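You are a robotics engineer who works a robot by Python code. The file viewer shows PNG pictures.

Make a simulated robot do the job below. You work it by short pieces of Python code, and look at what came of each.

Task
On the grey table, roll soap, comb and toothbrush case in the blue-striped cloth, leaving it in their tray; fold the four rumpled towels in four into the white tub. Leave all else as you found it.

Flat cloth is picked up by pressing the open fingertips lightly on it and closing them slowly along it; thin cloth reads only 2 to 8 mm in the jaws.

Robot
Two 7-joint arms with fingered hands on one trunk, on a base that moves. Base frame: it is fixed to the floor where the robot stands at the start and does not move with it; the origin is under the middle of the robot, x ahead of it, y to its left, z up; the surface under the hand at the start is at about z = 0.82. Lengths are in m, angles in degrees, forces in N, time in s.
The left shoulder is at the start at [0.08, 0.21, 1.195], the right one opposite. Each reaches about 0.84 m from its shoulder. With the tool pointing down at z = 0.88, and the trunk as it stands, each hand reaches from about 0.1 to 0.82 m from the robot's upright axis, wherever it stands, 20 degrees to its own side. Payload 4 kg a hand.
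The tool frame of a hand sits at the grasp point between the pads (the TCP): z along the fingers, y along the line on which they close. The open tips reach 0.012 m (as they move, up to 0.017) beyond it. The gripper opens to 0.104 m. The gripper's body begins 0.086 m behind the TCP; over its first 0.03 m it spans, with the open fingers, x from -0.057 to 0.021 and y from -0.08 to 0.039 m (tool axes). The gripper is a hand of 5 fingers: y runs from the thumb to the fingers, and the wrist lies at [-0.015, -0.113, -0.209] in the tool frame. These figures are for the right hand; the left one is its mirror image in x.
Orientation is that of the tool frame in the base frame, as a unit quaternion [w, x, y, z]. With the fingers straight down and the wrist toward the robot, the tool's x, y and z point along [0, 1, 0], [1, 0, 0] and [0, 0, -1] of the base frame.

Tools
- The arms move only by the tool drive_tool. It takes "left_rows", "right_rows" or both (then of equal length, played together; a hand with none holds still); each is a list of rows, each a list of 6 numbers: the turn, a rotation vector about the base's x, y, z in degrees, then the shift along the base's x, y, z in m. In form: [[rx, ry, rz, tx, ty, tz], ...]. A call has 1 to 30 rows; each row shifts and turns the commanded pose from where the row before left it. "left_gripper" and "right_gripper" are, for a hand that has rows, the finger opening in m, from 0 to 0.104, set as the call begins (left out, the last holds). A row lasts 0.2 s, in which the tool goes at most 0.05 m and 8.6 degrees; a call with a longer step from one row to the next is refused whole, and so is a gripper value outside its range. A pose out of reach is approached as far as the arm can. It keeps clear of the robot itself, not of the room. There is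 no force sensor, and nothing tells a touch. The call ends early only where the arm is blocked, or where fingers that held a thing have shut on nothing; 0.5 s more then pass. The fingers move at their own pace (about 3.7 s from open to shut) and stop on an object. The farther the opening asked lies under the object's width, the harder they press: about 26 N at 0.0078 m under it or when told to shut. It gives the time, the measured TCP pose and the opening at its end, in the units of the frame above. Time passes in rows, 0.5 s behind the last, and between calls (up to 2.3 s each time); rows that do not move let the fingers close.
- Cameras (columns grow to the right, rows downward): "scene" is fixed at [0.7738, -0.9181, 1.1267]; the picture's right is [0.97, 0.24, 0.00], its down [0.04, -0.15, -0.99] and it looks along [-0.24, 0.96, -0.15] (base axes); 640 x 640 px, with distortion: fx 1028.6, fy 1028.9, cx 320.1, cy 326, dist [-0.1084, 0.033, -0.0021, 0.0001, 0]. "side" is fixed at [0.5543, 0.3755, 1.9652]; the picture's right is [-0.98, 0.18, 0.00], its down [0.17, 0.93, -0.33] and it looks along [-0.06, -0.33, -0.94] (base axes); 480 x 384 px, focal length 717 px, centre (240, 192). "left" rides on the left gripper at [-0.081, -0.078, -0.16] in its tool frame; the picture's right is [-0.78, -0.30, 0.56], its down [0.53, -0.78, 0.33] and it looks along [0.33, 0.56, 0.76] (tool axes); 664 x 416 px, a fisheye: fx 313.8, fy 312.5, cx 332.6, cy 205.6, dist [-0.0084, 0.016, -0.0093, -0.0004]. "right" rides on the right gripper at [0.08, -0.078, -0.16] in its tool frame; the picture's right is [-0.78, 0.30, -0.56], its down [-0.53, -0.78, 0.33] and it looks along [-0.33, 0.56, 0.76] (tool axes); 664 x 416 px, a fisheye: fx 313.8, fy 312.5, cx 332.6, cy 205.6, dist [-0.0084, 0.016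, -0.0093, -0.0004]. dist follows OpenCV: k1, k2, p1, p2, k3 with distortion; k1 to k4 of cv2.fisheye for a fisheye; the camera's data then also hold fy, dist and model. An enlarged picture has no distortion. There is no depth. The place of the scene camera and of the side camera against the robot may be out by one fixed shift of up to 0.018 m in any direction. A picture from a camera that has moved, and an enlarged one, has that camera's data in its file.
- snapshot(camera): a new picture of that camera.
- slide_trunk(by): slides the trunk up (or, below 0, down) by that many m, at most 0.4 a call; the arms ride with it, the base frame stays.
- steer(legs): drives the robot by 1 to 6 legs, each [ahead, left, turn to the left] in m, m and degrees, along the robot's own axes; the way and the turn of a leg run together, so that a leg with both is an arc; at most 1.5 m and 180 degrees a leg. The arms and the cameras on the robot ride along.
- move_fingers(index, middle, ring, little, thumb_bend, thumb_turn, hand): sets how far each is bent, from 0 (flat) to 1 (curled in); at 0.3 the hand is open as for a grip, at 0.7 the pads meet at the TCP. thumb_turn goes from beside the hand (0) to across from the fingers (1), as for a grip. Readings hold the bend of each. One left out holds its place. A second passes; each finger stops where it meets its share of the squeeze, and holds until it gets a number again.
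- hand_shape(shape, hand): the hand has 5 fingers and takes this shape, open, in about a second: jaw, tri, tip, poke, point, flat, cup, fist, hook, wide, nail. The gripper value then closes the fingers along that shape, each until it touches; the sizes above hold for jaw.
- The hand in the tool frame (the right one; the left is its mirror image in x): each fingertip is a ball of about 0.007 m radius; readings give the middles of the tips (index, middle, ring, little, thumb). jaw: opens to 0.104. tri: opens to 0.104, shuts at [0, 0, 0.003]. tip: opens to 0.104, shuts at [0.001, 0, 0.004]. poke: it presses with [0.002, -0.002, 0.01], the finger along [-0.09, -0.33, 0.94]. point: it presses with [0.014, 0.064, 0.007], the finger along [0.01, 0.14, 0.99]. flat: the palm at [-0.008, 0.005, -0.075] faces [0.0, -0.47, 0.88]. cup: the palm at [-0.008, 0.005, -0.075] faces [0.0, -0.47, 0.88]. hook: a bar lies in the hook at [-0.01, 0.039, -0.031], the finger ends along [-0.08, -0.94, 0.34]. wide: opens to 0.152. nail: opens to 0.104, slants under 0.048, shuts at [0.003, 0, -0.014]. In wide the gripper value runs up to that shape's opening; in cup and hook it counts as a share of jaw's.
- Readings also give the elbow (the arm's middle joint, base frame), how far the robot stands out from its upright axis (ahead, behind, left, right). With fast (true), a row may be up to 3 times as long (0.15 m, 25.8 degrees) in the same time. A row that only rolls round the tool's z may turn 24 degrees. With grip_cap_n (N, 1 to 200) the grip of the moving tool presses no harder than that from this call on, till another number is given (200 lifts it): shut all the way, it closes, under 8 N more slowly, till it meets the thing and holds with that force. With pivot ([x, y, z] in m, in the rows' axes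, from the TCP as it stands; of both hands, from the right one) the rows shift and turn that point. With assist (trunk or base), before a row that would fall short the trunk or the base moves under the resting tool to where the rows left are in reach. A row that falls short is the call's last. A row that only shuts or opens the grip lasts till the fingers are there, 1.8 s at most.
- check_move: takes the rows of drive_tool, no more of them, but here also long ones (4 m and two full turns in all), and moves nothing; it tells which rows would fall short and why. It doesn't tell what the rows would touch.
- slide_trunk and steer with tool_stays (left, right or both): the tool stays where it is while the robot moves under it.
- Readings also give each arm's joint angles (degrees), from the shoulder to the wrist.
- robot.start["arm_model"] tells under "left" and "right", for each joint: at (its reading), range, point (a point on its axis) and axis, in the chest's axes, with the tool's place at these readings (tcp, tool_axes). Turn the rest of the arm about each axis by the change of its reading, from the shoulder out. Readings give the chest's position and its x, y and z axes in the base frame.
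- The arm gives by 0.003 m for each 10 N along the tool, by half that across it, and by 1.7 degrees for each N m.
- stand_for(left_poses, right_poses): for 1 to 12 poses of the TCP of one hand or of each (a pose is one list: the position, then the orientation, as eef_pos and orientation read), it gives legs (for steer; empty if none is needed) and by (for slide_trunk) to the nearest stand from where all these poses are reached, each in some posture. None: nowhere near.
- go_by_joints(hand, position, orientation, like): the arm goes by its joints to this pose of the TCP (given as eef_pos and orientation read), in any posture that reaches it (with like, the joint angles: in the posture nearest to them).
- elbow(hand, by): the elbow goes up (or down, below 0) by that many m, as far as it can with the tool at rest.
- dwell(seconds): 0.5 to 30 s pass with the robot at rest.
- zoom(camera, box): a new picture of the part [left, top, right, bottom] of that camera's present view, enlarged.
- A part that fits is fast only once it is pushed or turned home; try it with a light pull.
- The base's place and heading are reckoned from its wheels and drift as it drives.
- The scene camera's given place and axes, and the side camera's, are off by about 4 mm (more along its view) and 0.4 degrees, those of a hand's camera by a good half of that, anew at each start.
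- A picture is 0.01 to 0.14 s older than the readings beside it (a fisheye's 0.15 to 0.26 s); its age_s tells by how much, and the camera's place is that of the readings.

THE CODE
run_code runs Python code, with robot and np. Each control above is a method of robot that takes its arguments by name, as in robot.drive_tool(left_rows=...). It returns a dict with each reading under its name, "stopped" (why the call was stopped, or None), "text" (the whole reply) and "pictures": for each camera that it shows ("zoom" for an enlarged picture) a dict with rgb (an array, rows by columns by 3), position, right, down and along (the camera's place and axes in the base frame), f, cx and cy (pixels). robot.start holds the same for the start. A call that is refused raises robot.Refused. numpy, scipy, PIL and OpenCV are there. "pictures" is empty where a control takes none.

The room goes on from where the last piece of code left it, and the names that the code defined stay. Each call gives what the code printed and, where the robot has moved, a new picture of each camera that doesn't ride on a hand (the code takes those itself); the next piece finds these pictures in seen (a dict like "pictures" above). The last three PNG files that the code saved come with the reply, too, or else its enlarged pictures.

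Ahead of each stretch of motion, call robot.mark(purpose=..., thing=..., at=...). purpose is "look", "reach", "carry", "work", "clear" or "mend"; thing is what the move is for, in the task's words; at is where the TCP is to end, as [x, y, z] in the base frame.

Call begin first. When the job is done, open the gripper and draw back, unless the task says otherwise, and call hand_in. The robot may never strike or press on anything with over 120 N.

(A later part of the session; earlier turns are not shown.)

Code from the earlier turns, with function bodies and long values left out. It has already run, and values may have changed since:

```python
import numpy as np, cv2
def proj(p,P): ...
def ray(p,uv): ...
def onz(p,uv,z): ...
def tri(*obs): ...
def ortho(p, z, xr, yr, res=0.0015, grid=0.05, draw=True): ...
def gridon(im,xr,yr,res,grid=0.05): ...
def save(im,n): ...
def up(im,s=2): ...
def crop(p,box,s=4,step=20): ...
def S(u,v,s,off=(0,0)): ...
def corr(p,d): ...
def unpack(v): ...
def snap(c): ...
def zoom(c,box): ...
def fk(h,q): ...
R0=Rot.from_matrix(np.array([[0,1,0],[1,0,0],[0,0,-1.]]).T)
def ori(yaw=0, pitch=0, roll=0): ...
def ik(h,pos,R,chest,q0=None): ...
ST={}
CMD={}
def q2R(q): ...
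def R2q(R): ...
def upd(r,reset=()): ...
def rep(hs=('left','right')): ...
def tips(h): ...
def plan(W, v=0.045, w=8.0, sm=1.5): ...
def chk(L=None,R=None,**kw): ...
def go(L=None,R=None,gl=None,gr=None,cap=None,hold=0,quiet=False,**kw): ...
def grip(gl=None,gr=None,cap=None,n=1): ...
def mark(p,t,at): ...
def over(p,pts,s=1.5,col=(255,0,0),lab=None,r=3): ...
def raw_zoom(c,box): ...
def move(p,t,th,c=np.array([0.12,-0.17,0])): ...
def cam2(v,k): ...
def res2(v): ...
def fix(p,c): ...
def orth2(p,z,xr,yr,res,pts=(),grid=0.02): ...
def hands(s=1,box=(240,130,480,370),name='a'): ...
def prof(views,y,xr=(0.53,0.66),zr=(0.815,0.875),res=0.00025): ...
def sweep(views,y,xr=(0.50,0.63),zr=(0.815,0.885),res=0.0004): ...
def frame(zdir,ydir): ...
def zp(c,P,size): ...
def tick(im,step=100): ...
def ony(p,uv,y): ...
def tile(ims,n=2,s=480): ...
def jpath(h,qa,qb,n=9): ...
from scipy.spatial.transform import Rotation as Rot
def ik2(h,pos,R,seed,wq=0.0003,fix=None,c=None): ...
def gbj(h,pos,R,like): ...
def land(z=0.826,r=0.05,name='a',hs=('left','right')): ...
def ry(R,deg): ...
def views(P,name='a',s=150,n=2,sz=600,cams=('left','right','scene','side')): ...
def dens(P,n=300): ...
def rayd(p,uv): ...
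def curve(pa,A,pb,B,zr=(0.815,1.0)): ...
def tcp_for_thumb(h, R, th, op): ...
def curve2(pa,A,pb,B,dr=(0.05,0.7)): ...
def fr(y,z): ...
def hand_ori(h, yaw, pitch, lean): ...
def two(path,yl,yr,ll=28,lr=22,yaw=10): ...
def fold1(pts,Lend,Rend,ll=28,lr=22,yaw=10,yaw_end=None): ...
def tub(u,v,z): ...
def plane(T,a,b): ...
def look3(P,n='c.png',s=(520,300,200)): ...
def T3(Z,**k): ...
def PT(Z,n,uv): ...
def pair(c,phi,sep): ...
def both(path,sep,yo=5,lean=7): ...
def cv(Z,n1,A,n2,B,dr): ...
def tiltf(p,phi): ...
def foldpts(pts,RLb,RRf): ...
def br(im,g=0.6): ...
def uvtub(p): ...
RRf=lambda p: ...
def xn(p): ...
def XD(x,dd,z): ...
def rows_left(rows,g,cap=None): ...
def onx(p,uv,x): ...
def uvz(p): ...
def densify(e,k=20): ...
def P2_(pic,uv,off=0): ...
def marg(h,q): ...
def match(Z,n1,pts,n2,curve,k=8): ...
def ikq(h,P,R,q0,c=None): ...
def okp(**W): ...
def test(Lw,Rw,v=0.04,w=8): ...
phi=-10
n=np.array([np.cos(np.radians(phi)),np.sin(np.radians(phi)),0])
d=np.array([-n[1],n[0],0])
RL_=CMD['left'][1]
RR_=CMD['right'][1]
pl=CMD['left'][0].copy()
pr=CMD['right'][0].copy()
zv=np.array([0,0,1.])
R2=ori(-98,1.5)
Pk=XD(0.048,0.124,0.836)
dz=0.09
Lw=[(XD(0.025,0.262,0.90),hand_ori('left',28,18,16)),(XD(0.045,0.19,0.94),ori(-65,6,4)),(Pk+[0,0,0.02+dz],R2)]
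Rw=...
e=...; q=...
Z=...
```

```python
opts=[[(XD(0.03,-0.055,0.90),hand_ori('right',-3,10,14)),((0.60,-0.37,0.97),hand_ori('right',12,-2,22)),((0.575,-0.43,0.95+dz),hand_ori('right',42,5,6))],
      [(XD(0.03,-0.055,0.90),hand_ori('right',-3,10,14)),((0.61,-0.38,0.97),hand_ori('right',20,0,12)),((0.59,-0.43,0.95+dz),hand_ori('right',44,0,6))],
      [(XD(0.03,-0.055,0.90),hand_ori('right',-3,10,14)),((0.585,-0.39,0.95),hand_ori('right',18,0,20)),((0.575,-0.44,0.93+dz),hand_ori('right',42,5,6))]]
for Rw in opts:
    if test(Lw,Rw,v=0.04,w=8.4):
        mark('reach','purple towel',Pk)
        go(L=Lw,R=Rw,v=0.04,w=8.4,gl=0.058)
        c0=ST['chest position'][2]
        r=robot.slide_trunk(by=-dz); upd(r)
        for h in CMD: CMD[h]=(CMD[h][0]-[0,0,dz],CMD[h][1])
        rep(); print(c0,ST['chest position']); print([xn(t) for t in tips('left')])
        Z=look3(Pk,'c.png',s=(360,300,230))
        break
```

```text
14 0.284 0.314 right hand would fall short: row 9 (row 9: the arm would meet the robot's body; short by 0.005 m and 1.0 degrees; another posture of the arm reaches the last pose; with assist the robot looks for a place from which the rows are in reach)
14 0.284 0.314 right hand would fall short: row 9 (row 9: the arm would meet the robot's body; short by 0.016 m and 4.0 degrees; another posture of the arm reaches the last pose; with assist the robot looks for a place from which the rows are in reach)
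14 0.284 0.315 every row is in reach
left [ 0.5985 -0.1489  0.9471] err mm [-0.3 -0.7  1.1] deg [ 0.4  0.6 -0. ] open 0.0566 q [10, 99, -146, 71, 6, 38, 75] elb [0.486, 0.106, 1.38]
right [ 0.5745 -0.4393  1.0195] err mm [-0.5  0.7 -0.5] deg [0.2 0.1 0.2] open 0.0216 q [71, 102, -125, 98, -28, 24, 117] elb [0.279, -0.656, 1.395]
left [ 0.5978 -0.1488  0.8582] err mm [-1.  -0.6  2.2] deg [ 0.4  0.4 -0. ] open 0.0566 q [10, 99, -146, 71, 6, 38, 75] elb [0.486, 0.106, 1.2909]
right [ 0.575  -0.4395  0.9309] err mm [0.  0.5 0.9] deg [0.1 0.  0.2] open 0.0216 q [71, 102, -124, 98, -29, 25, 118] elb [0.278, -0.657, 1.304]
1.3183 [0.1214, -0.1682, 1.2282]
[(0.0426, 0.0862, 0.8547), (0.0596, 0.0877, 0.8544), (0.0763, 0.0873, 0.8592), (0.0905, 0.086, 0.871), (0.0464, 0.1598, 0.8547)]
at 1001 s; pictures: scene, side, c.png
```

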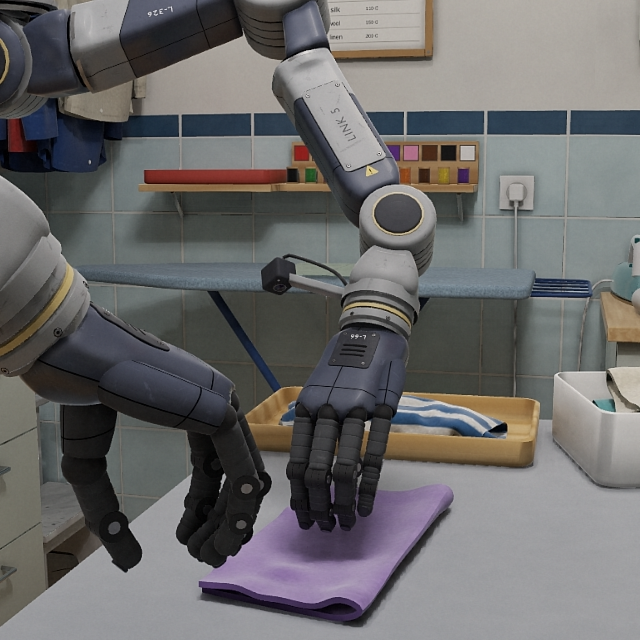

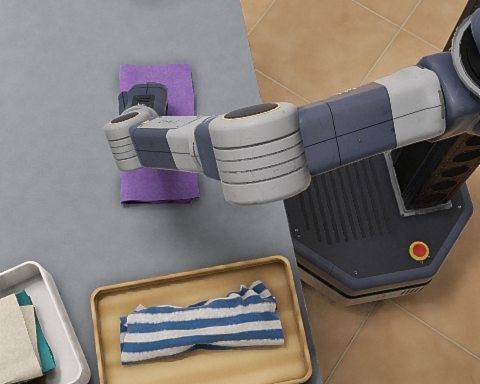

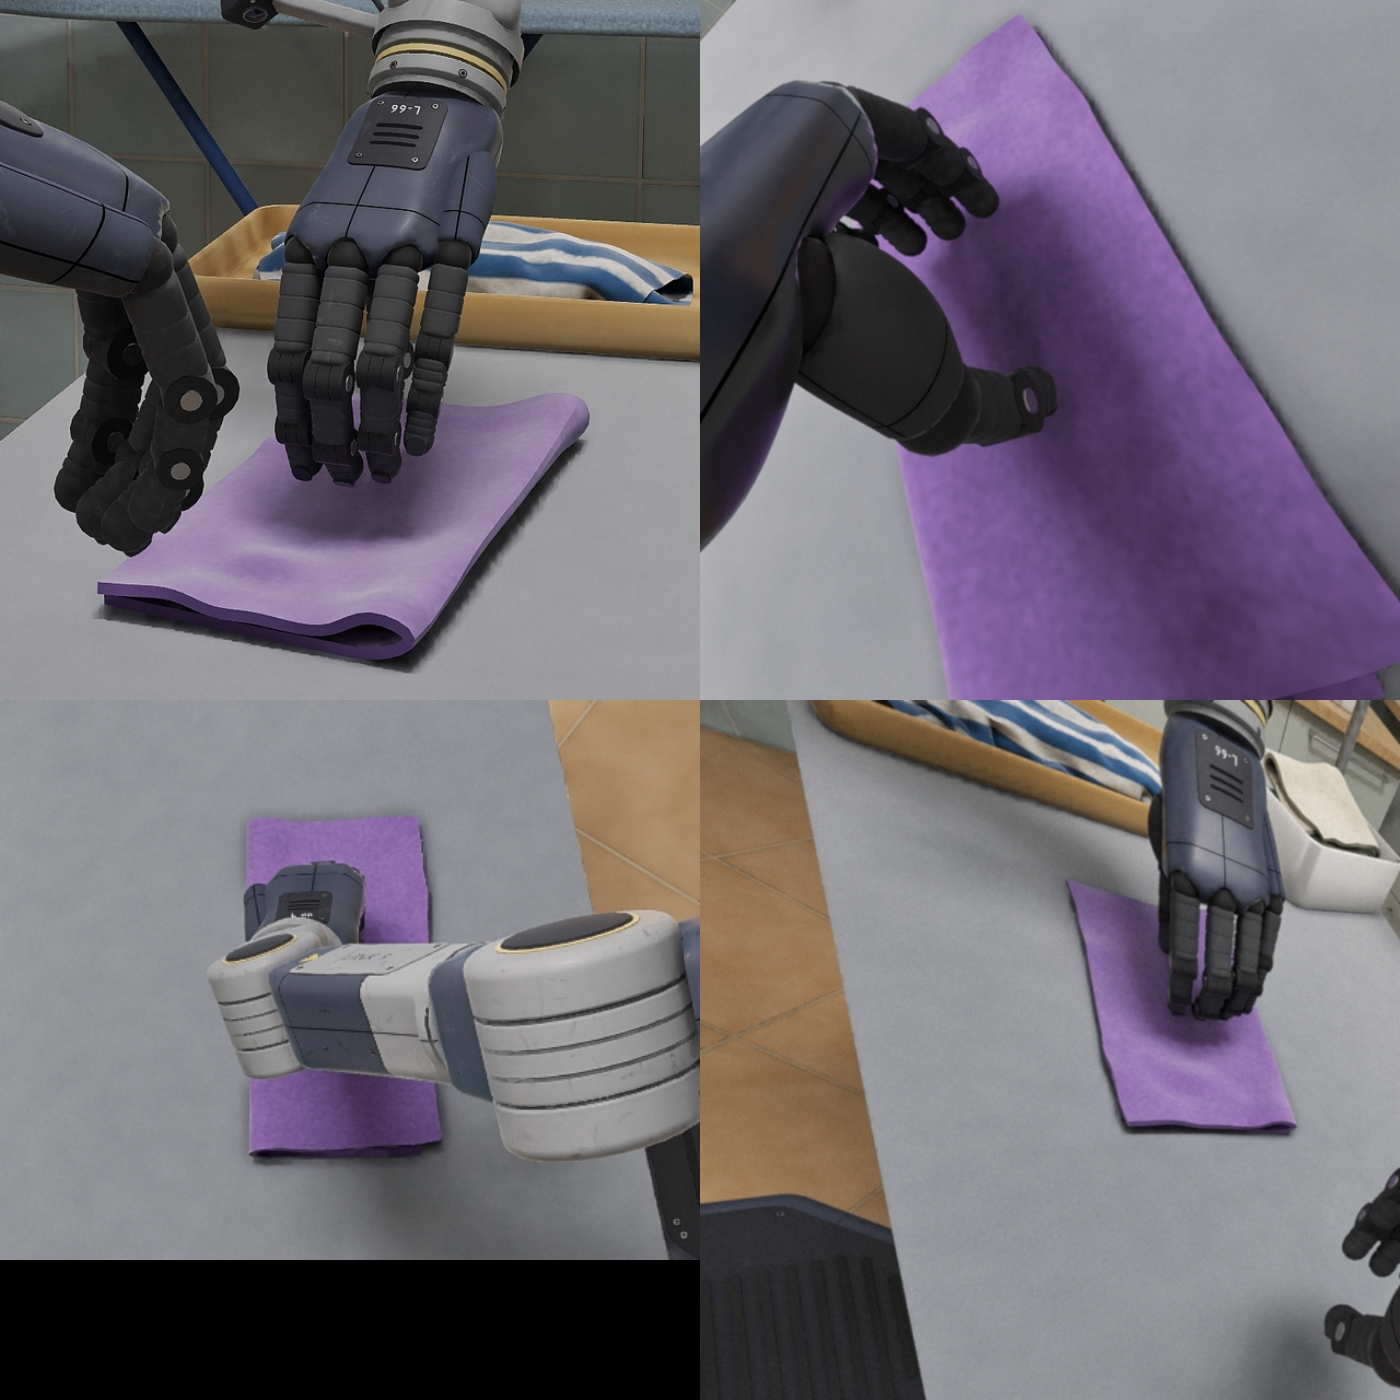

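```python
Pk=XD(0.049,0.1245,0.8355)
carry=[((0.65,-0.115,1.0),ori(-75,4)),((0.70,-0.07,1.03),ori(-45,8)),((0.755,0.02,1.05),ori(-15,6)),((0.805,0.11,1.05),ori(12,0)),(tub(-0.062,-0.006,1.035),ori(26,-4))]
chk(L=[(Pk,R2),(Pk+[0,0,0.13],R2)]+carry+[(tub(0,-0.005,0.965),ori(18,7)),(tub(0.044,-0.005,0.925),ori(14,20))])
mark('reach','purple towel',Pk)
go(L=[(Pk,R2)],v=0.012)
grip(gl=0.030,cap=15,n=2)
print([xn(t) for t in tips('left')])
Z=look3(Pk,'c.png',s=(330,260,200))
```

```text
25 rows: left hand would fall short: row 16, 17, 18, 19, 20 (row 16: joint 5, 7 at its end (1 is at the shoulder); short by 0.015 m and 5.0 degrees; another posture of the arm reaches the last pose; with assist the robot looks for a place from which the rows are in reach)
left fingertips at the last pose, as now bent (base frame): [[0.962, 0.182, 0.935], [0.957, 0.198, 0.935], [0.953, 0.215, 0.939], [0.948, 0.228, 0.951], [0.893, 0.171, 0.911]]
left [ 0.5989 -0.1486  0.838 ] err mm [-1.  -0.7  2.5] deg [0.4 0.4 0.1] open 0.0566 q [12, 93, -141, 68, -4, 37, 79] elb [0.487, 0.12, 1.262]
left [ 0.5985 -0.1493  0.8374] err mm [-1.4 -1.4  1.9] deg [ 0.3  0.5 -0. ] open 0.0249 q [12, 93, -141, 68, -4, 37, 79] elb [0.487, 0.12, 1.261]
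[(0.0438, 0.1072, 0.8349), (0.0599, 0.1043, 0.8347), (0.0758, 0.1081, 0.8375), (0.0911, 0.1058, 0.8489), (0.0457, 0.134, 0.8374)]
at 1003 s; pictures: scene, side, c.png
```

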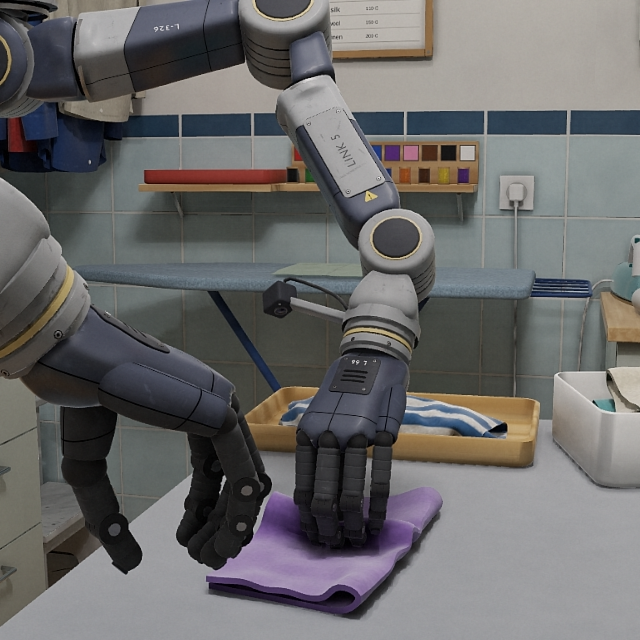

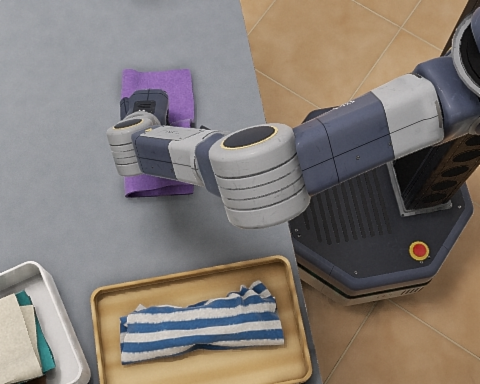

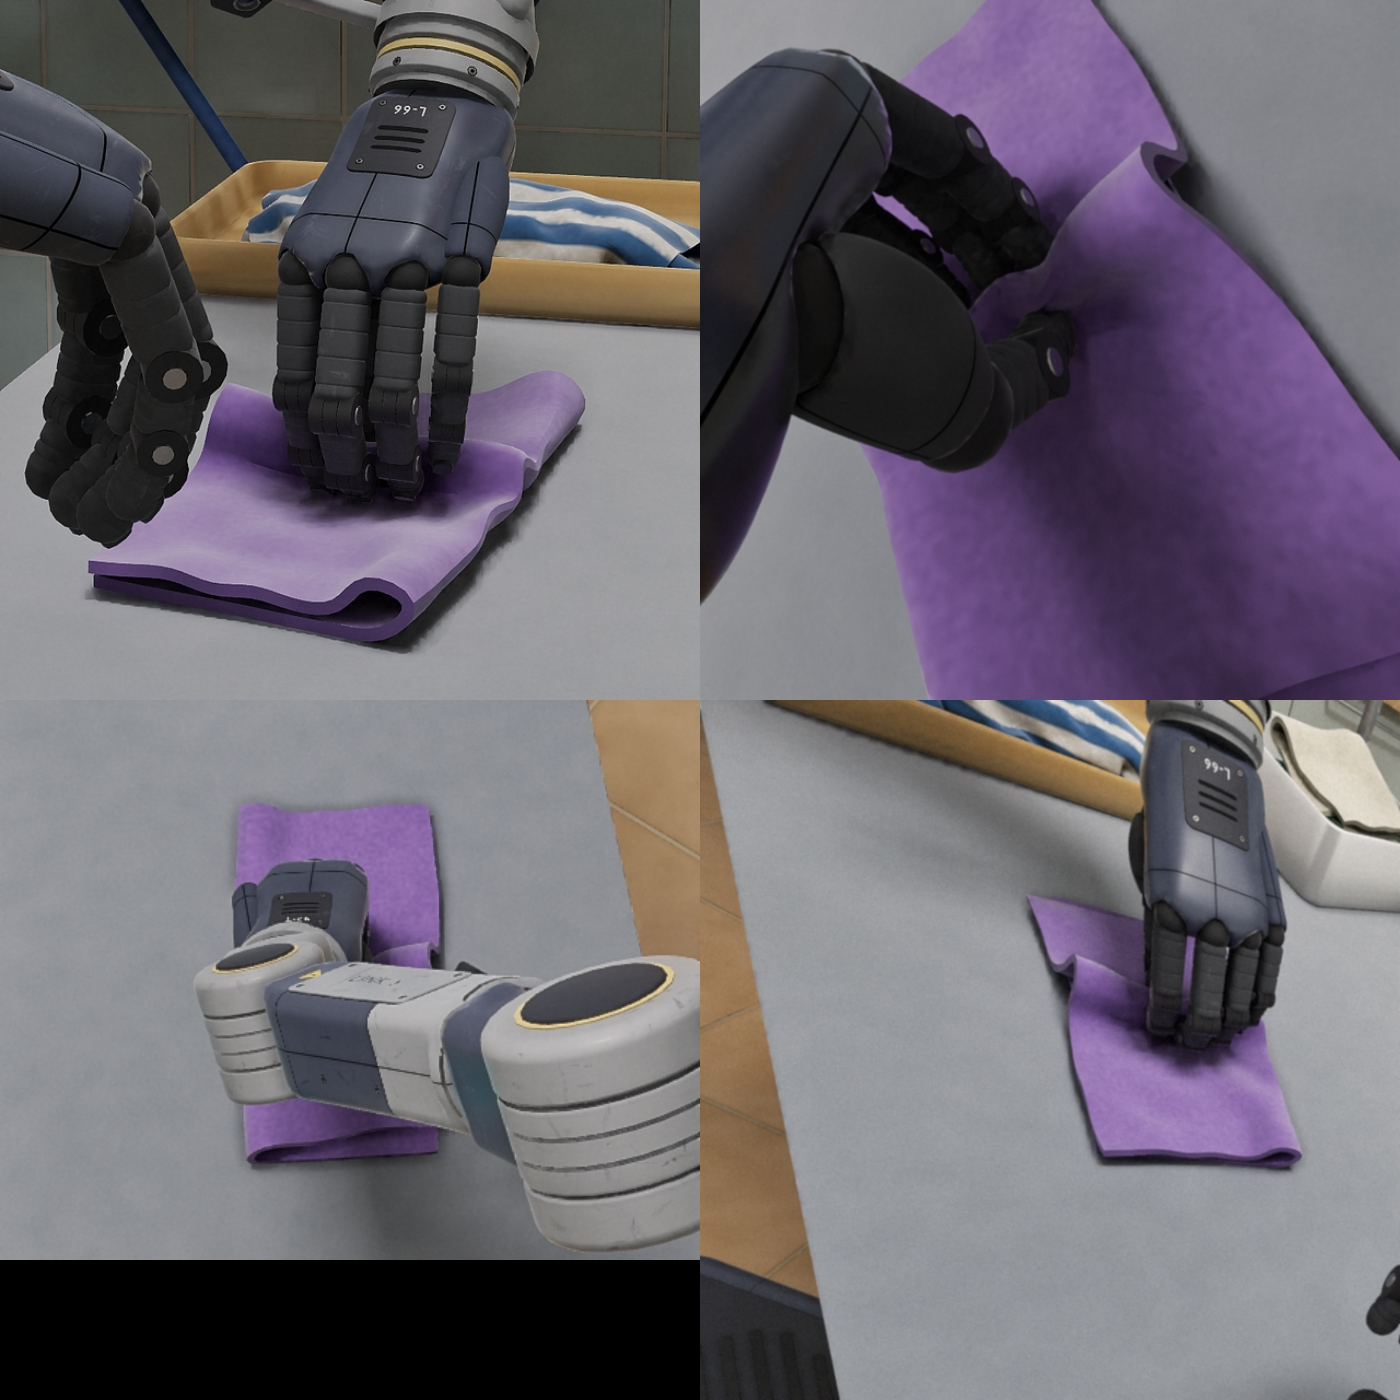

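```python
for nm,uv,z_ in [('topNR',(429,804),0.83),('spineR',(240,803),0.836),('botNL',(438,1157),0.825),('topL near',(405,1129),0.829),('topL mid',(330,1138),0.829),('botL mid',(330,1160),0.825),('spineL',(246,1155),0.836),('ridge near',(435,945),0.845)]:
    print(nm,xn(onz(*PT(Z,'c',uv),z_)))
print('d',xn(onz(*PT(Z,'d',(1029,897)),0.829)),xn(onz(*PT(Z,'d',(1101,1152)),0.829)),xn(onz(*PT(Z,'d',(1103,1161)),0.824)))
E=XD(-0.003,0.12,0.832)
za=zp('scene',E,120); zb=zp('left',E,80); zd=zp('right',E,60); zc=zp('left',XD(0.02,0.22,0.828),130)
Z1=(za,zb,zc,zd); save(tile([p['rgb'] for p in Z1],2,700),'d.png'); print(ST['left_opening'],[xn(t) for t in tips('left')])
```

```text
topNR (0.0032, -0.0003, 0.83)
spineR (0.1222, 0.0014, 0.836)
botNL (-0.0055, 0.2354, 0.825)
topL near (0.0143, 0.2189, 0.829)
topL mid (0.0591, 0.2243, 0.829)
botL mid (0.0592, 0.2368, 0.825)
spineL (0.1078, 0.2371, 0.836)
ridge near (-0.0031, 0.1052, 0.845)
d (-0.0226, 0.2172, 0.829) (0.0001, 0.0041, 0.829) (0.0011, 0.0018, 0.824)
0.0249 [(0.0438, 0.1072, 0.8349), (0.0599, 0.1043, 0.8347), (0.0758, 0.1081, 0.8375), (0.0911, 0.1058, 0.8489), (0.0457, 0.134, 0.8374)]
at 1004 s; pictures: d.png
```

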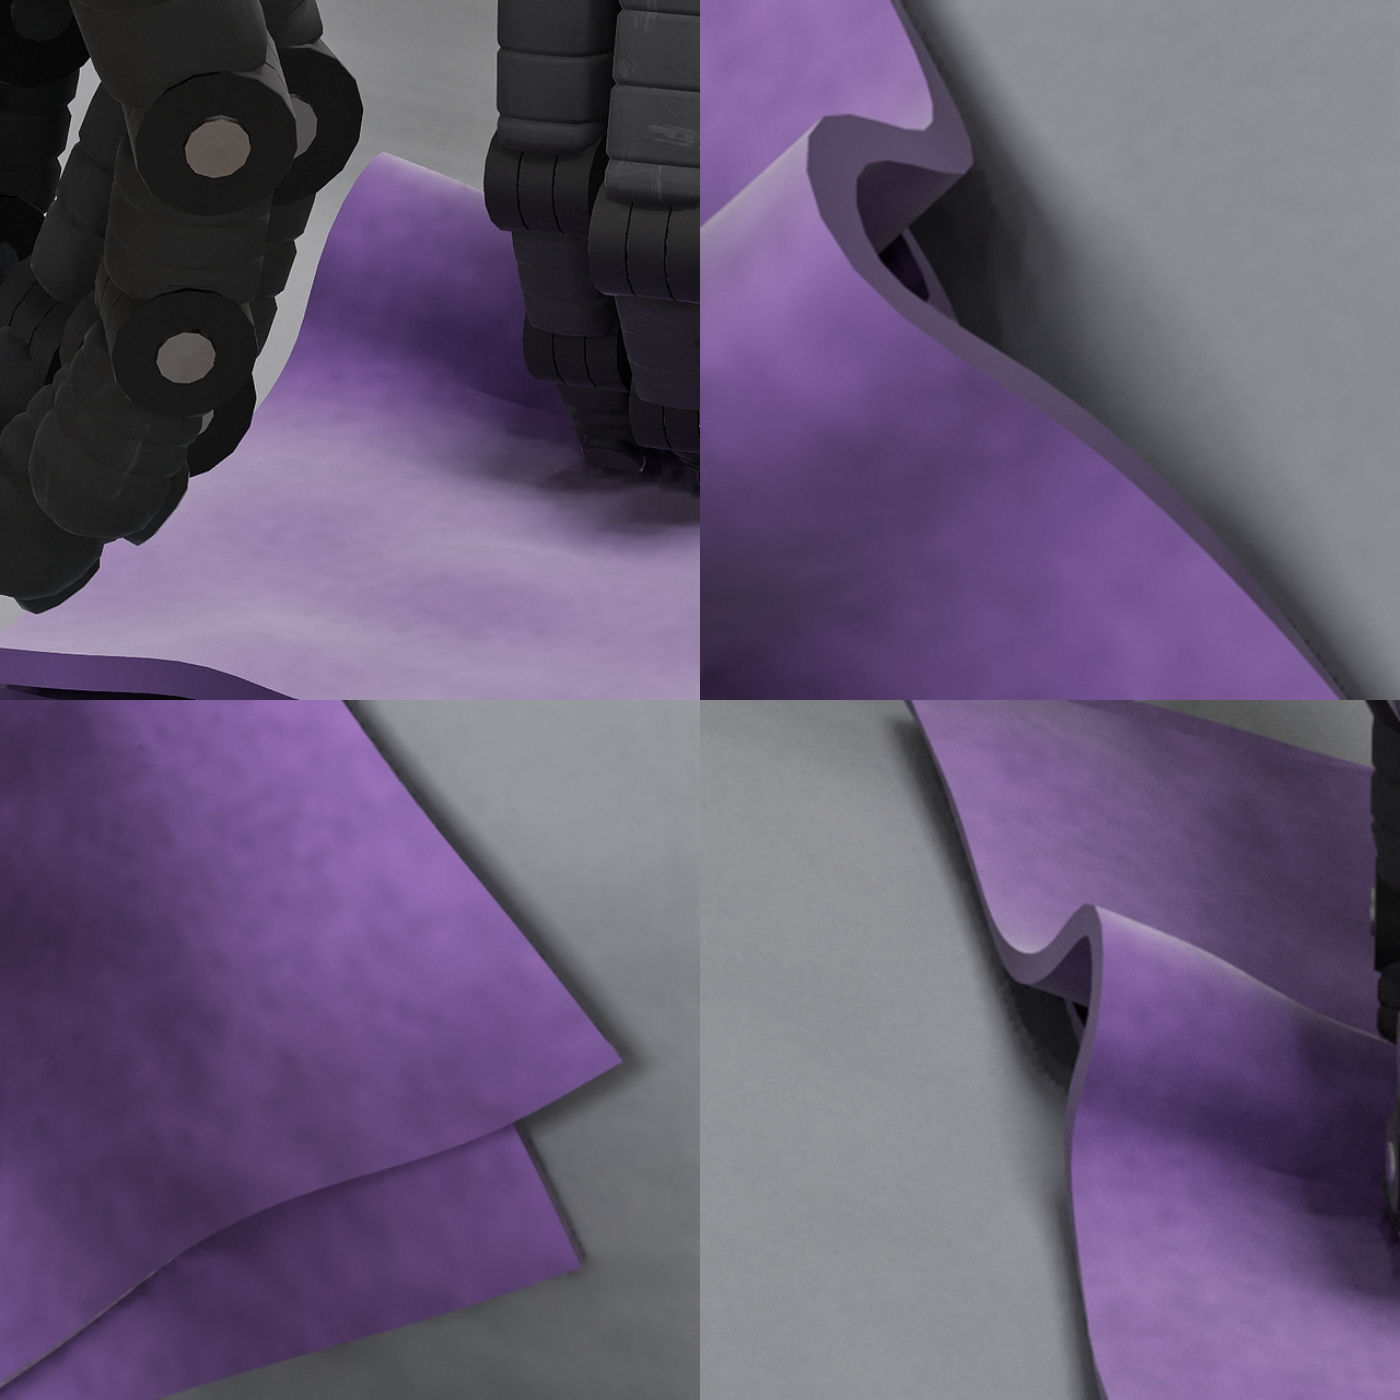

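```python
E=XD(0.003,0.115,0.830)
zb=zp('left',E,50); zd=zp('right',E,40); zc=zp('side',E,50); za=zp('scene',XD(0.12,0.12,0.835),130)
def gam(im,g=0.5): return (255*(im/255.)**g).astype(np.uint8)
Z1=(za,zb,zc,zd); save(tile([gam(p['rgb']) for p in Z1],2,700),'d.png')
```

```text
at 1004 s; pictures: d.png
```

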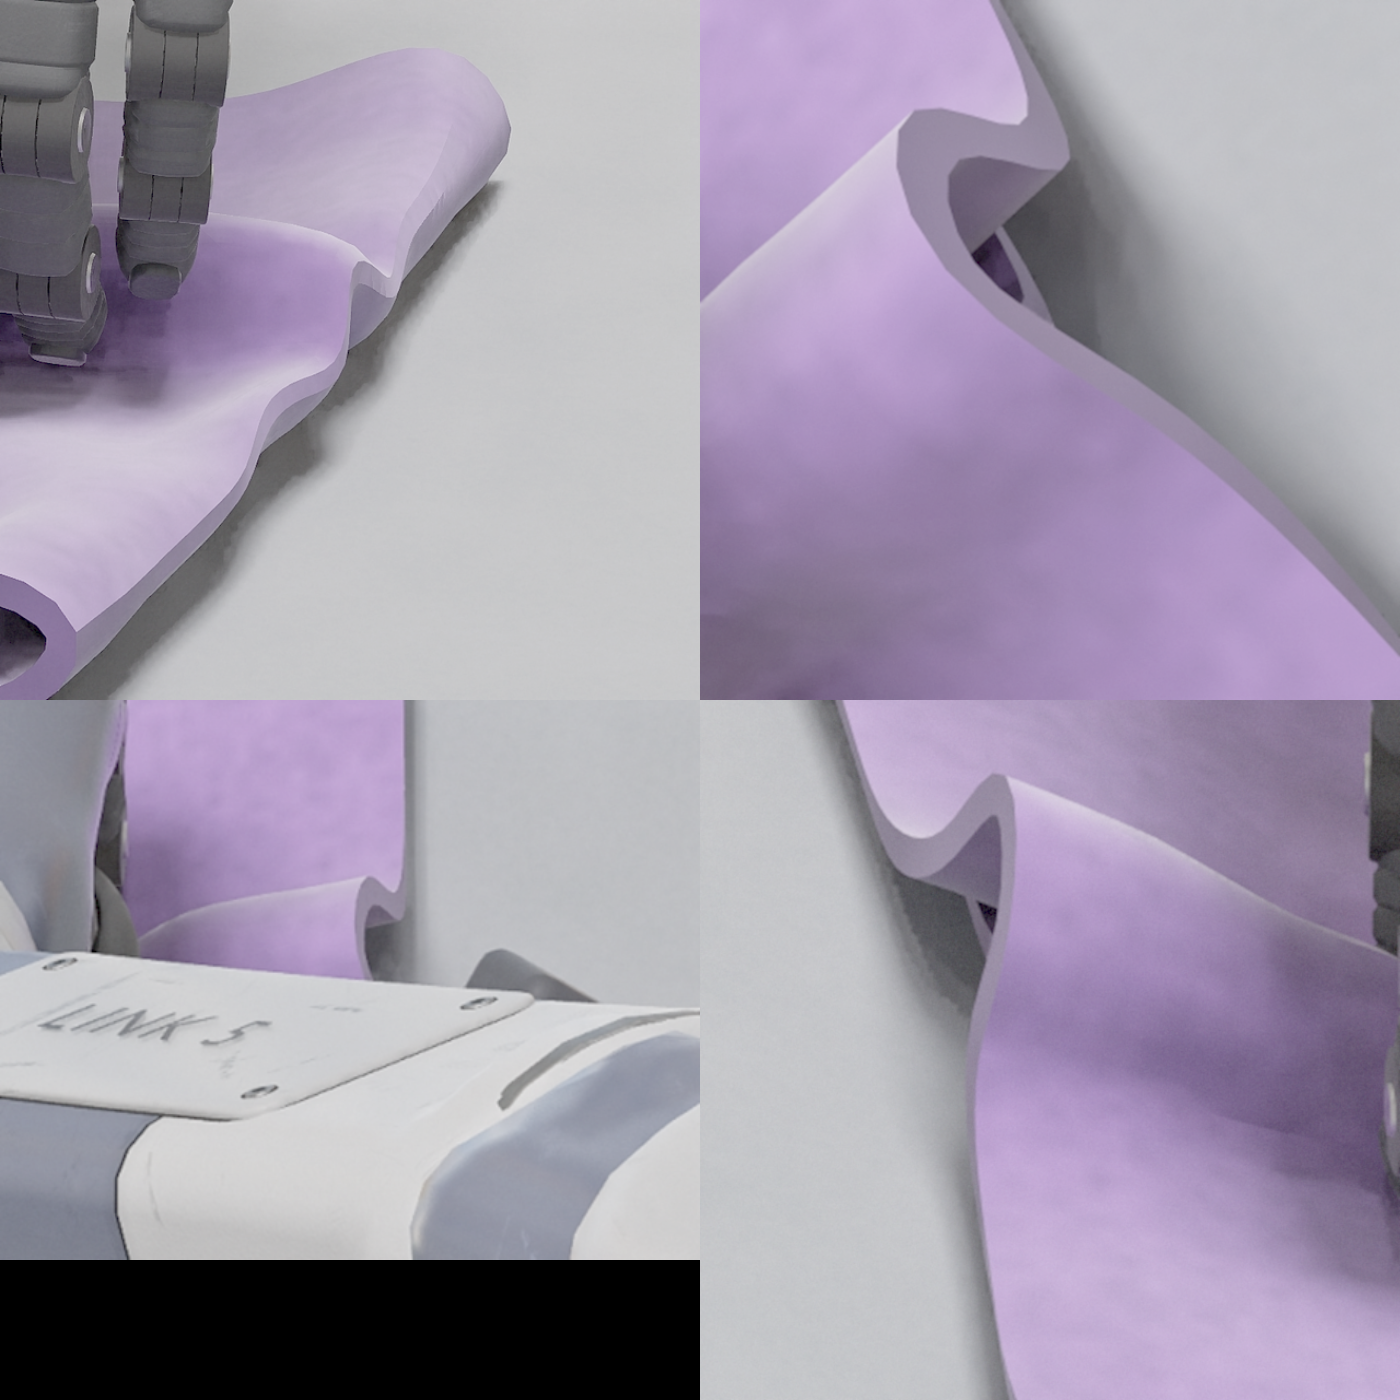

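```python
def matchx(Z,n1,pts,n2,curve,k=10):
    E_=densify(np.array(curve,float),k)
    for q in pts:
        res=[tri(PT(Z,n1,q),PT(Z,n2,p)) for p in E_]; e=np.array([np.max(r[1]) for r in res])
        idx=[i for i in range(len(e)) if e[i]<=e[max(i-1,0)] and e[i]<=e[min(i+1,len(e)-1)]]; idx=sorted(idx,key=lambda i:e[i])[:3]
        print(q,[(xn(res[i][0]),round(float(e[i])*1000,1)) for i in idx])
dcurve=[(840,700),(865,780),(890,845),(925,858),(965,815),(1000,795),(1010,850),(1005,920),(985,990),(972,1060),(974,1150),(985,1270),(1008,1395)]
print('top'); matchx(Z1,'b',[(1010,10),(1045,100),(1040,145),(980,135),(925,150),(940,230),(1000,310),(1100,370),(1200,450),(1300,550),(1395,660)],'d',dcurve)
for z_ in (0.823,0.83,0.836):
    print(z_,[xn(onz(*PT(Z1,'b',uv),z_)) for uv in [(1003,238),(1040,310)]],[xn(onz(*PT(Z1,'d',uv),z_)) for uv in [(974,905),(988,945)]])
```

```text
top
(1010, 10) [((-0.008, 0.0991, 0.8456), 0.0), ((-0.0104, 0.1099, 0.8613), 0.1), ((-0.008, 0.0974, 0.843), 0.4)]
(1045, 100) [((-0.0096, 0.1149, 0.8583), 0.1), ((-0.0094, 0.1152, 0.8587), 0.1), ((-0.0071, 0.1059, 0.844), 0.1)]
(1040, 145) [((-0.008, 0.1178, 0.8588), 0.0), ((-0.0058, 0.1102, 0.8464), 0.1), ((-0.0059, 0.1098, 0.8457), 0.1)]
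(980, 135) [((-0.0041, 0.1122, 0.8544), 0.0), ((-0.0057, 0.1171, 0.862), 0.1), ((-0.0055, 0.1172, 0.8623), 0.1)]
(925, 150) [((-0.0035, 0.117, 0.8636), 1.0), ((-0.0034, 0.1168, 0.8632), 1.0), ((-0.0034, 0.1165, 0.8628), 1.0)]
(940, 230) [((-0.0025, 0.1209, 0.8611), 1.7), ((-0.0024, 0.1207, 0.8606), 1.7), ((-0.0023, 0.1204, 0.8602), 1.7)]
(1000, 310) [((-0.0025, 0.1258, 0.8575), 1.3), ((-0.0025, 0.1255, 0.8571), 1.3), ((-0.0024, 0.1253, 0.8566), 1.3)]
(1100, 370) [((-0.0029, 0.1268, 0.8462), 0.0), ((-0.0044, 0.1302, 0.853), 0.1), ((-0.0042, 0.1303, 0.8533), 0.1)]
(1200, 450) [((-0.0065, 0.1351, 0.8469), 0.0), ((-0.0041, 0.1292, 0.8337), 0.1), ((-0.0041, 0.1288, 0.8329), 0.1)]
(1300, 550) [((-0.008, 0.1407, 0.8394), 0.1), ((-0.0078, 0.1409, 0.8399), 0.1), ((-0.0051, 0.1338, 0.8217), 0.1)]
(1395, 660) [((-0.009, 0.1472, 0.8326), 0.0), ((-0.0056, 0.1391, 0.8085), 0.0), ((-0.0054, 0.138, 0.8053), 0.2)]
0.823 [(0.0038, 0.1014, 0.823), (0.0036, 0.1084, 0.823)] [(-0.0045, 0.1514, 0.823), (-0.0035, 0.1445, 0.823)]
0.83 [(0.0024, 0.1054, 0.83), (0.0022, 0.1121, 0.83)] [(-0.0051, 0.1422, 0.83), (-0.0042, 0.1354, 0.83)]
0.836 [(0.0011, 0.1089, 0.836), (0.001, 0.1154, 0.836)] [(-0.0057, 0.1342, 0.836), (-0.0048, 0.1277, 0.836)]
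at 1004 s; pictures: none, as the robot has not moved
```

```python
go(L=[(Pk-0.003*d,R2)],v=0.001,gl=0,cap=15,hold=1)
t=tips('left'); print([xn(x) for x in t],np.linalg.norm(t[0]-t[4]),np.linalg.norm(t[1]-t[4]))
mark('work','purple towel',Pk+[0,0,0.13])
go(L=[(Pk-0.003*d+[0,0,0.032],R2)],v=0.012)
t=tips('left'); print(np.linalg.norm(t[0]-t[4]),np.linalg.norm(t[1]-t[4]))
Z=look3(XD(0.03,0.12,0.845),'c.png',s=(330,200,200))
```

```text
left [ 0.5985 -0.151   0.838 ] err mm [-0.9 -0.1  2.5] deg [0.4 0.4 0.1] open 0.0118 q [15, 91, -136, 68, -13, 38, 85] elb [0.485, 0.133, 1.249]
[(0.0436, 0.1094, 0.8357), (0.0586, 0.1081, 0.8357), (0.076, 0.1141, 0.8369), (0.0908, 0.1138, 0.8504), (0.048, 0.1314, 0.8364)] 0.02244370735863398 0.025577529200452514
left [ 0.5986 -0.1514  0.8691] err mm [-0.8 -0.5  1.6] deg [ 0.4  0.6 -0. ] open 0.0109 q [17, 95, -132, 72, -17, 39, 90] elb [0.4789, 0.144, 1.266]
0.022224985939253133 0.024734793308212624
at 1007 s; pictures: scene, side, c.png
```

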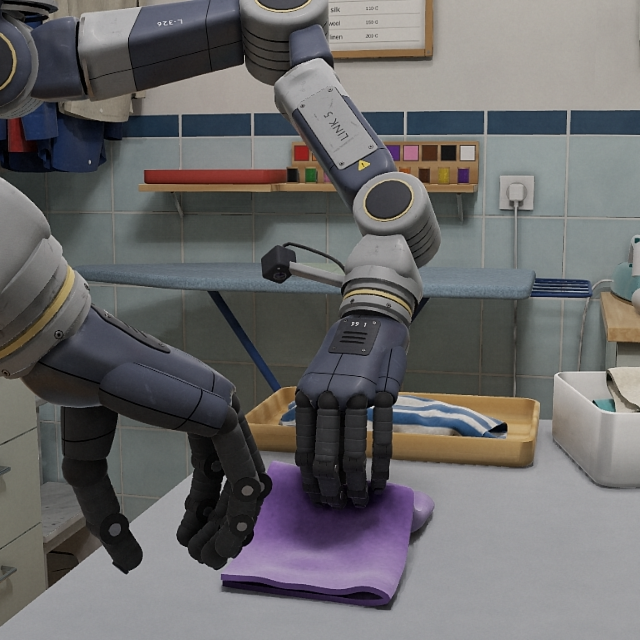

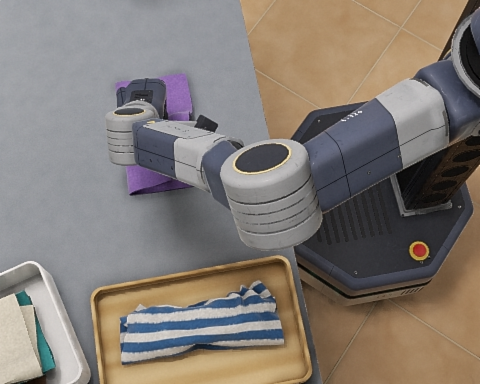

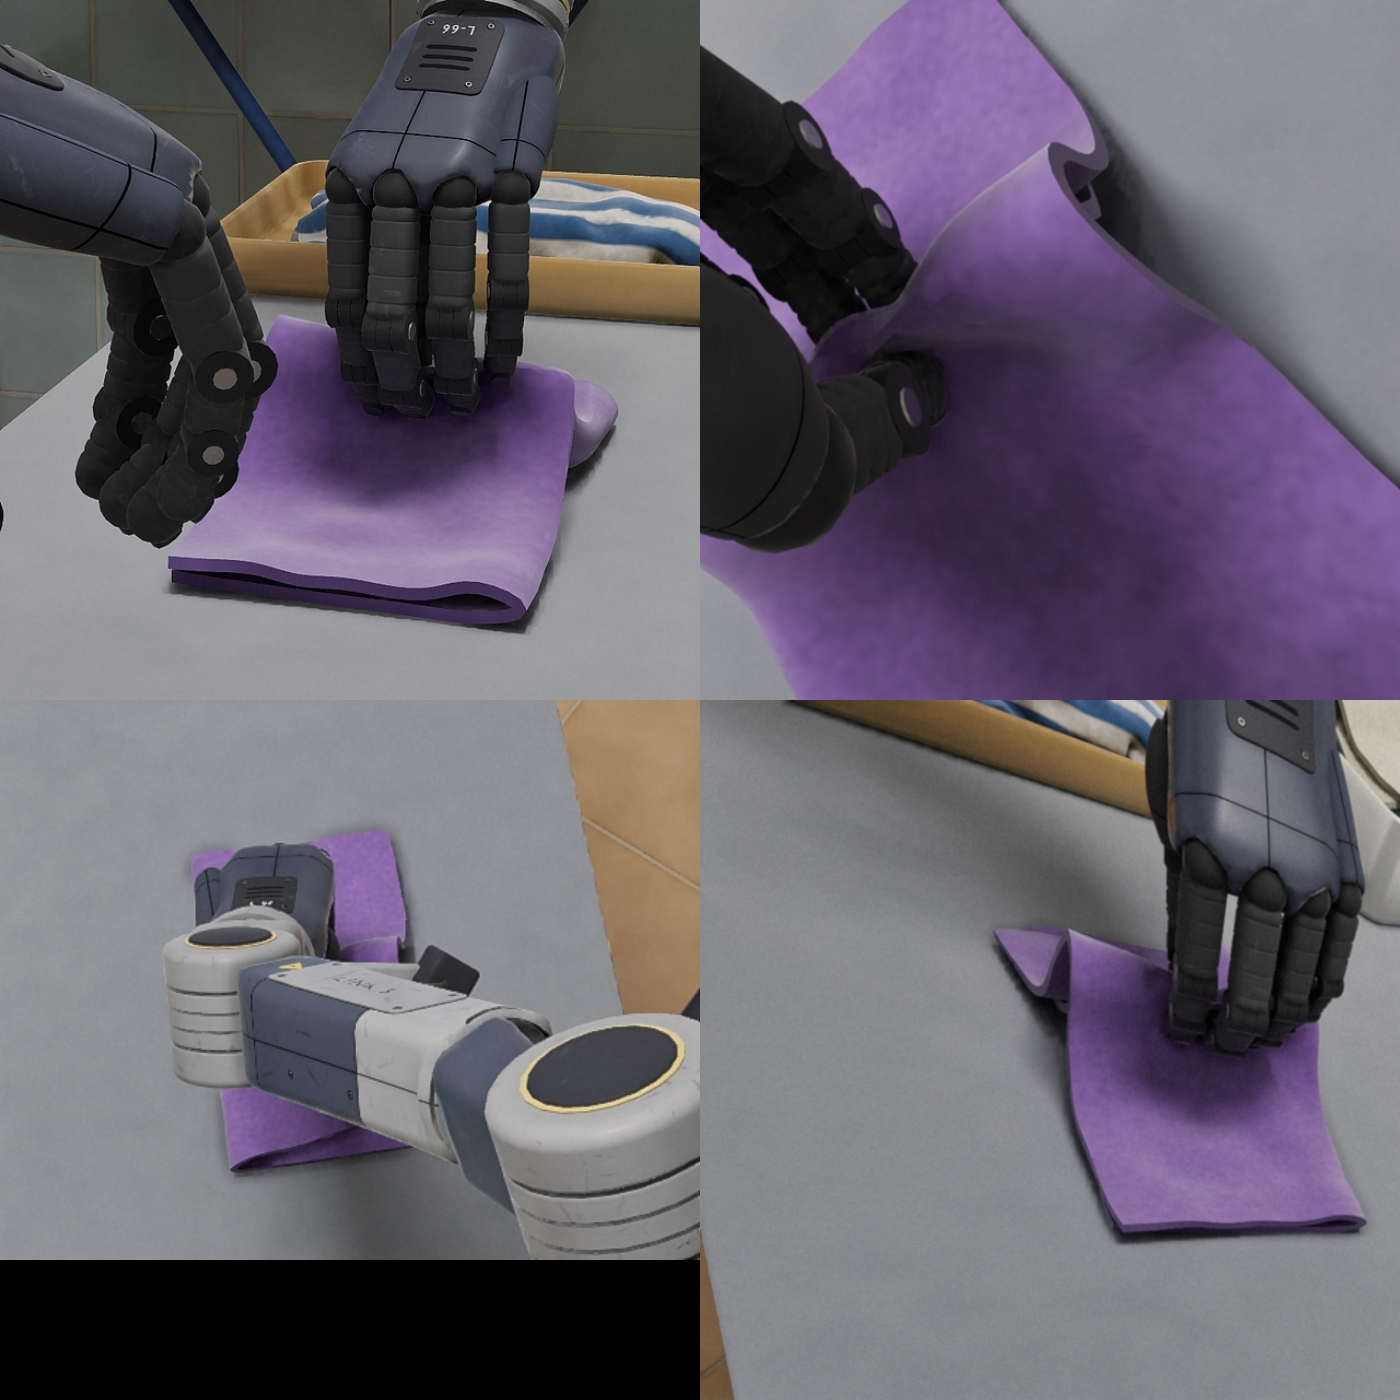

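```python
Pl=Pk-0.003*d
def tl(Lw,v=0.045,w=8.4,pr=True):
    rows,ps=plan({'left':Lw},v=v,w=w); r=robot.check_move(left_rows=rows['left'][:30]); s=r['text'].split('\n')[0]
    if pr: print(len(rows['left']),s[:130])
    return s.startswith('every row')
tail=[(tub(-0.062,-0.006,1.035),ori(26,-4)),(tub(0,-0.005,0.965),ori(18,7)),(tub(0.044,-0.005,0.925),ori(14,20))]
good=[]
for p1 in (0,8,16):
  for ro in (-10,0,10):
    Lw=[(Pl+[0,0,0.125],R2),((0.65,-0.115,1.0),ori(-75,p1/2,ro/2)),((0.70,-0.07,1.03),ori(-45,p1,ro)),((0.755,0.02,1.05),ori(-15,p1*0.75,ro)),((0.805,0.11,1.05),ori(12,0,ro/3))]+tail
    print(p1,ro,end=' ')
    if tl(Lw): good.append((p1,ro))
print(good)
```

```text
0 -10 23 left hand would fall short: row 15, 16, 17, 18 (row 15: joint 5, 7 at its end (1 is at the shoulder); short by 0.026 m and 8.0 deg
0 0 23 left hand would fall short: row 14, 15, 16, 17, 18 (row 14: joint 5, 7 at its end (1 is at the shoulder); short by 0.008 m and 3.0
0 10 23 left hand would fall short: row 14, 15, 16, 17, 18 (row 14: joint 5, 7 at its end (1 is at the shoulder); short by 0.028 m and 9.0
8 -10 23 left hand would fall short: row 15, 16, 17, 18 (row 15: joint 5, 7 at its end (1 is at the shoulder); short by 0.022 m and 7.0 deg
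8 0 23 left hand would fall short: row 14, 15, 16, 17, 18 (row 14: joint 5, 7 at its end (1 is at the shoulder); short by 0.008 m and 3.0
8 10 23 left hand would fall short: row 14, 15, 16, 17, 18 (row 14: joint 5, 7 at its end (1 is at the shoulder); short by 0.028 m and 9.0
16 -10 23 left hand would fall short: row 15, 16, 17, 18 (row 15: joint 5, 7 at its end (1 is at the shoulder); short by 0.018 m and 6.0 deg
16 0 23 left hand would fall short: row 14, 15, 16, 17, 18 (row 14: joint 5, 7 at its end (1 is at the shoulder); short by 0.004 m and 2.0
16 10 23 left hand would fall short: row 14, 15, 16, 17, 18 (row 14: joint 5, 7 at its end (1 is at the shoulder); short by 0.027 m and 9.0
[]
at 1007 s; pictures: scene, side
```

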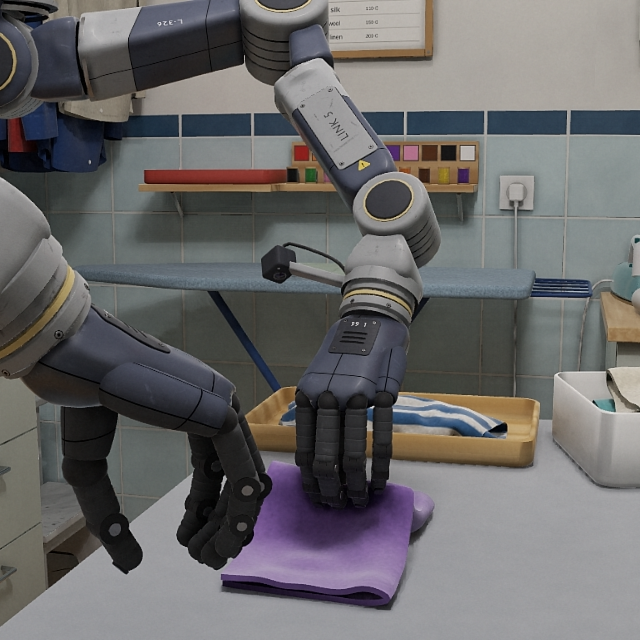

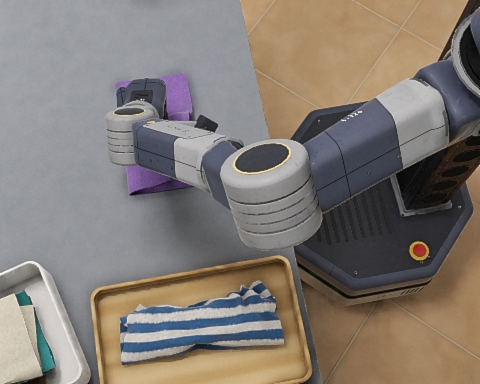

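```python
ch=np.array(ST['chest position'])
def simik(h,Lw,q0,v=0.02,w=3):
    rows,ps=plan({h:Lw},v=v,w=w); q=np.array(q0,float); out=[]
    for P,R in ps[h]:
        for it in range(3):
            p,Rm,J=fk(h,q); e=np.r_[(P-ch-p)*5,Rot.from_matrix(R.as_matrix()@Rm.T).as_rotvec()]
            Jm=np.zeros((6,7))
            for j in range(7):
                qq=q.copy(); qq[j]+=0.1; p2,R2_,_=fk(h,qq); Jm[:,j]=np.r_[(p2-p)*5,Rot.from_matrix(R2_@Rm.T).as_rotvec()]/np.radians(0.1)
            q=q+np.degrees(Jm.T@np.linalg.solve(Jm@Jm.T+1e-3*np.eye(6),e))
        out.append(q.copy())
    return np.array(out),ps[h]
q0=np.array(ST['left_joint angles'])
Lw=[(Pl+[0,0,0.125],R2),((0.65,-0.115,1.0),ori(-75,4)),((0.70,-0.07,1.03),ori(-45,8)),((0.755,0.02,1.05),ori(-15,6)),((0.805,0.11,1.05),ori(12,0))]+tail[:1]
Q,ps=simik('left',Lw,q0); print(Q[::4].round().astype(int))
# joint-linear alternative
qa=Q[5]; qb=ikq('left',(0.76,0.04,1.05),ori(-5,8),[35,80,-75,65,55,-50,30])[0]; print(qa.round(),qb.round())
for s in np.linspace(0,1,9):
    p,Rm,J=fk('left',qa+(qb-qa)*s); E_=Rot.from_matrix(Rm@R0.as_matrix().T).as_euler('ZYX',degrees=True); print((p+ch).round(3),'yaw,pitch,roll',(E_*[1,-1,1]).round(),(qa+(qb-qa)*s).round()[5])
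```

```text
[[  17   94 -132   71  -17   39   90]
 [  19  103 -130   76  -15   42   94]
 [  22  109 -129   78  -13   42   99]
 [  25  113 -129   80  -10   37  105]
 [  27  116 -130   82   -7   30  112]
 [  29  119 -133   84   -4   23  119]
 [  28  123 -137   86   -1   16  126]
 [  25  127 -144   85    3   13  135]
 [  19  130 -155   83    6   12  144]
 [  12  131 -169   77    9   14  156]
 [   5  128 -182   70   11   20  168]
 [   1  122 -193   59   11   28  182]
 [   0  115 -200   47   12   38  194]]
[  19.  106. -129.   77.  -15.   44.   95.] [ 44.  82. -78.  83.  55. -63.  36.]
[ 0.6   -0.151  0.95 ] yaw,pitch,roll [-98.   2.   0.] 44.0
[ 0.648 -0.197  0.986] yaw,pitch,roll [-90.  15.   9.] 30.0
[ 0.702 -0.211  1.029] yaw,pitch,roll [-79.  25.  15.] 17.0
[ 0.755 -0.193  1.066] yaw,pitch,roll [-66.  33.  17.] 4.0
[ 0.796 -0.152  1.09 ] yaw,pitch,roll [-50.  37.  16.] -10.0
[ 0.818 -0.097  1.096] yaw,pitch,roll [-34.  36.  11.] -23.0
[ 0.819 -0.041  1.087] yaw,pitch,roll [-20.  30.   6.] -36.0
[0.799 0.006 1.069] yaw,pitch,roll [-10.  20.   3.] -50.0
[0.76 0.04 1.05] yaw,pitch,roll [-5.  8. -0.] -63.0
at 1007 s; pictures: none, as the robot has not moved
```

```python
good=[]
for p1 in (14,20,26,32):
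  for zz_ in (0.965,0.99):
    Lw=[(Pl+[0,0,0.118],ori(-98,4)),((0.635,-0.14,zz_),ori(-72,p1)),((0.68,-0.09,zz_+0.012),ori(-35,p1)),((0.74,-0.01,1.03),ori(-8,p1*0.5)),((0.80,0.10,1.05),ori(14,0))]+tail
    print(p1,zz_,end=' ')
    if tl(Lw): good.append((p1,zz_))
print(good)
```

```text
14 0.965 23 left hand would fall short: row 13, 14, 15, 16, 17, 18 (row 13: joint 5, 7 at its end (1 is at the shoulder); short by 0.009 m and
14 0.99 23 left hand would fall short: row 13, 14, 15, 16, 17, 18 (row 13: joint 5, 7 at its end (1 is at the shoulder); short by 0.009 m and
20 0.965 23 left hand would fall short: row 14, 15, 16, 17, 18 (row 14: joint 5, 7 at its end (1 is at the shoulder); short by 0.033 m and 9.0
20 0.99 23 left hand would fall short: row 14, 15, 16, 17, 18 (row 14: joint 5, 7 at its end (1 is at the shoulder); short by 0.03 m and 9.0 
26 0.965 24 left hand would fall short: row 14, 15, 16, 17, 18, 19 (row 14: joint 5, 7 at its end (1 is at the shoulder); short by 0.008 m and
26 0.99 24 left hand would fall short: row 14, 15, 16, 17, 18, 19 (row 14: joint 5, 7 at its end (1 is at the shoulder); short by 0.007 m and
32 0.965 25 every row is in reach
32 0.99 25 every row is in reach
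[(32, 0.965), (32, 0.99)]
at 1007 s; pictures: scene, side
```

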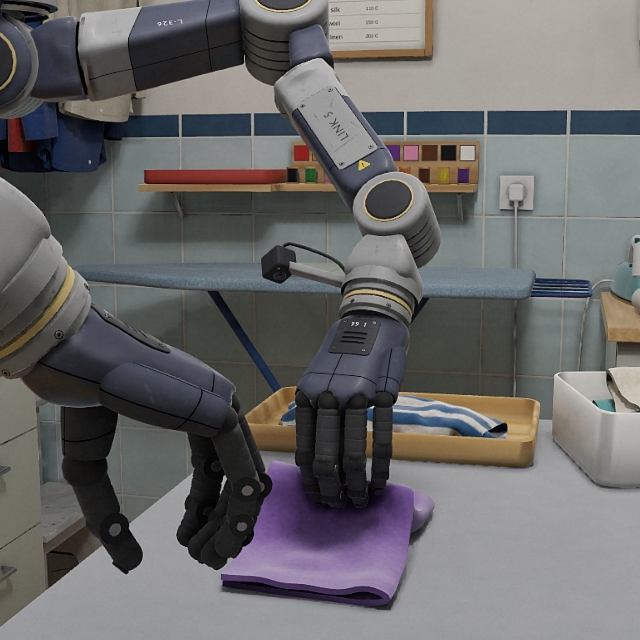

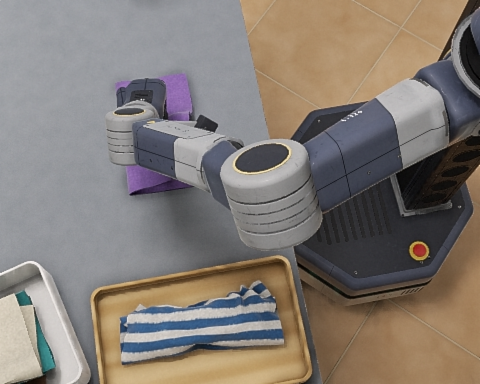

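```python
go(L=[(Pl+[0,0,0.122],ori(-98,3))],v=0.025)
t=tips('left'); print(np.linalg.norm(t[0]-t[4]),np.linalg.norm(t[1]-t[4]))
Z=look3(Pl+[0,0,0.06],'c.png',s=(330,220,200))
for p1 in (29,32,35,38):
    Lw=[((0.635,-0.14,0.972),ori(-72,p1)),((0.68,-0.09,0.985),ori(-35,p1)),((0.74,-0.01,1.03),ori(-8,p1*0.5)),((0.80,0.10,1.055),ori(14,0))]+tail
    print(p1,end=' '); tl(Lw)
```

```text
left [ 0.5982 -0.1521  0.9588] err mm [-1.2 -1.2  1.3] deg [ 0.5  0.3 -0. ] open 0.0067 q [21, 106, -126, 78, -16, 45, 96] elb [0.459, 0.16, 1.322]
0.02214249308456482 0.023495744295510202
29 23 left hand would fall short: row 13, 14, 15, 16, 17, 18 (row 13: joint 5, 7 at its end (1 is at the shoulder); short by 0.015 m and
32 23 every row is in reach
35 24 every row is in reach
38 24 every row is in reach
at 1010 s; pictures: scene, side, c.png
```

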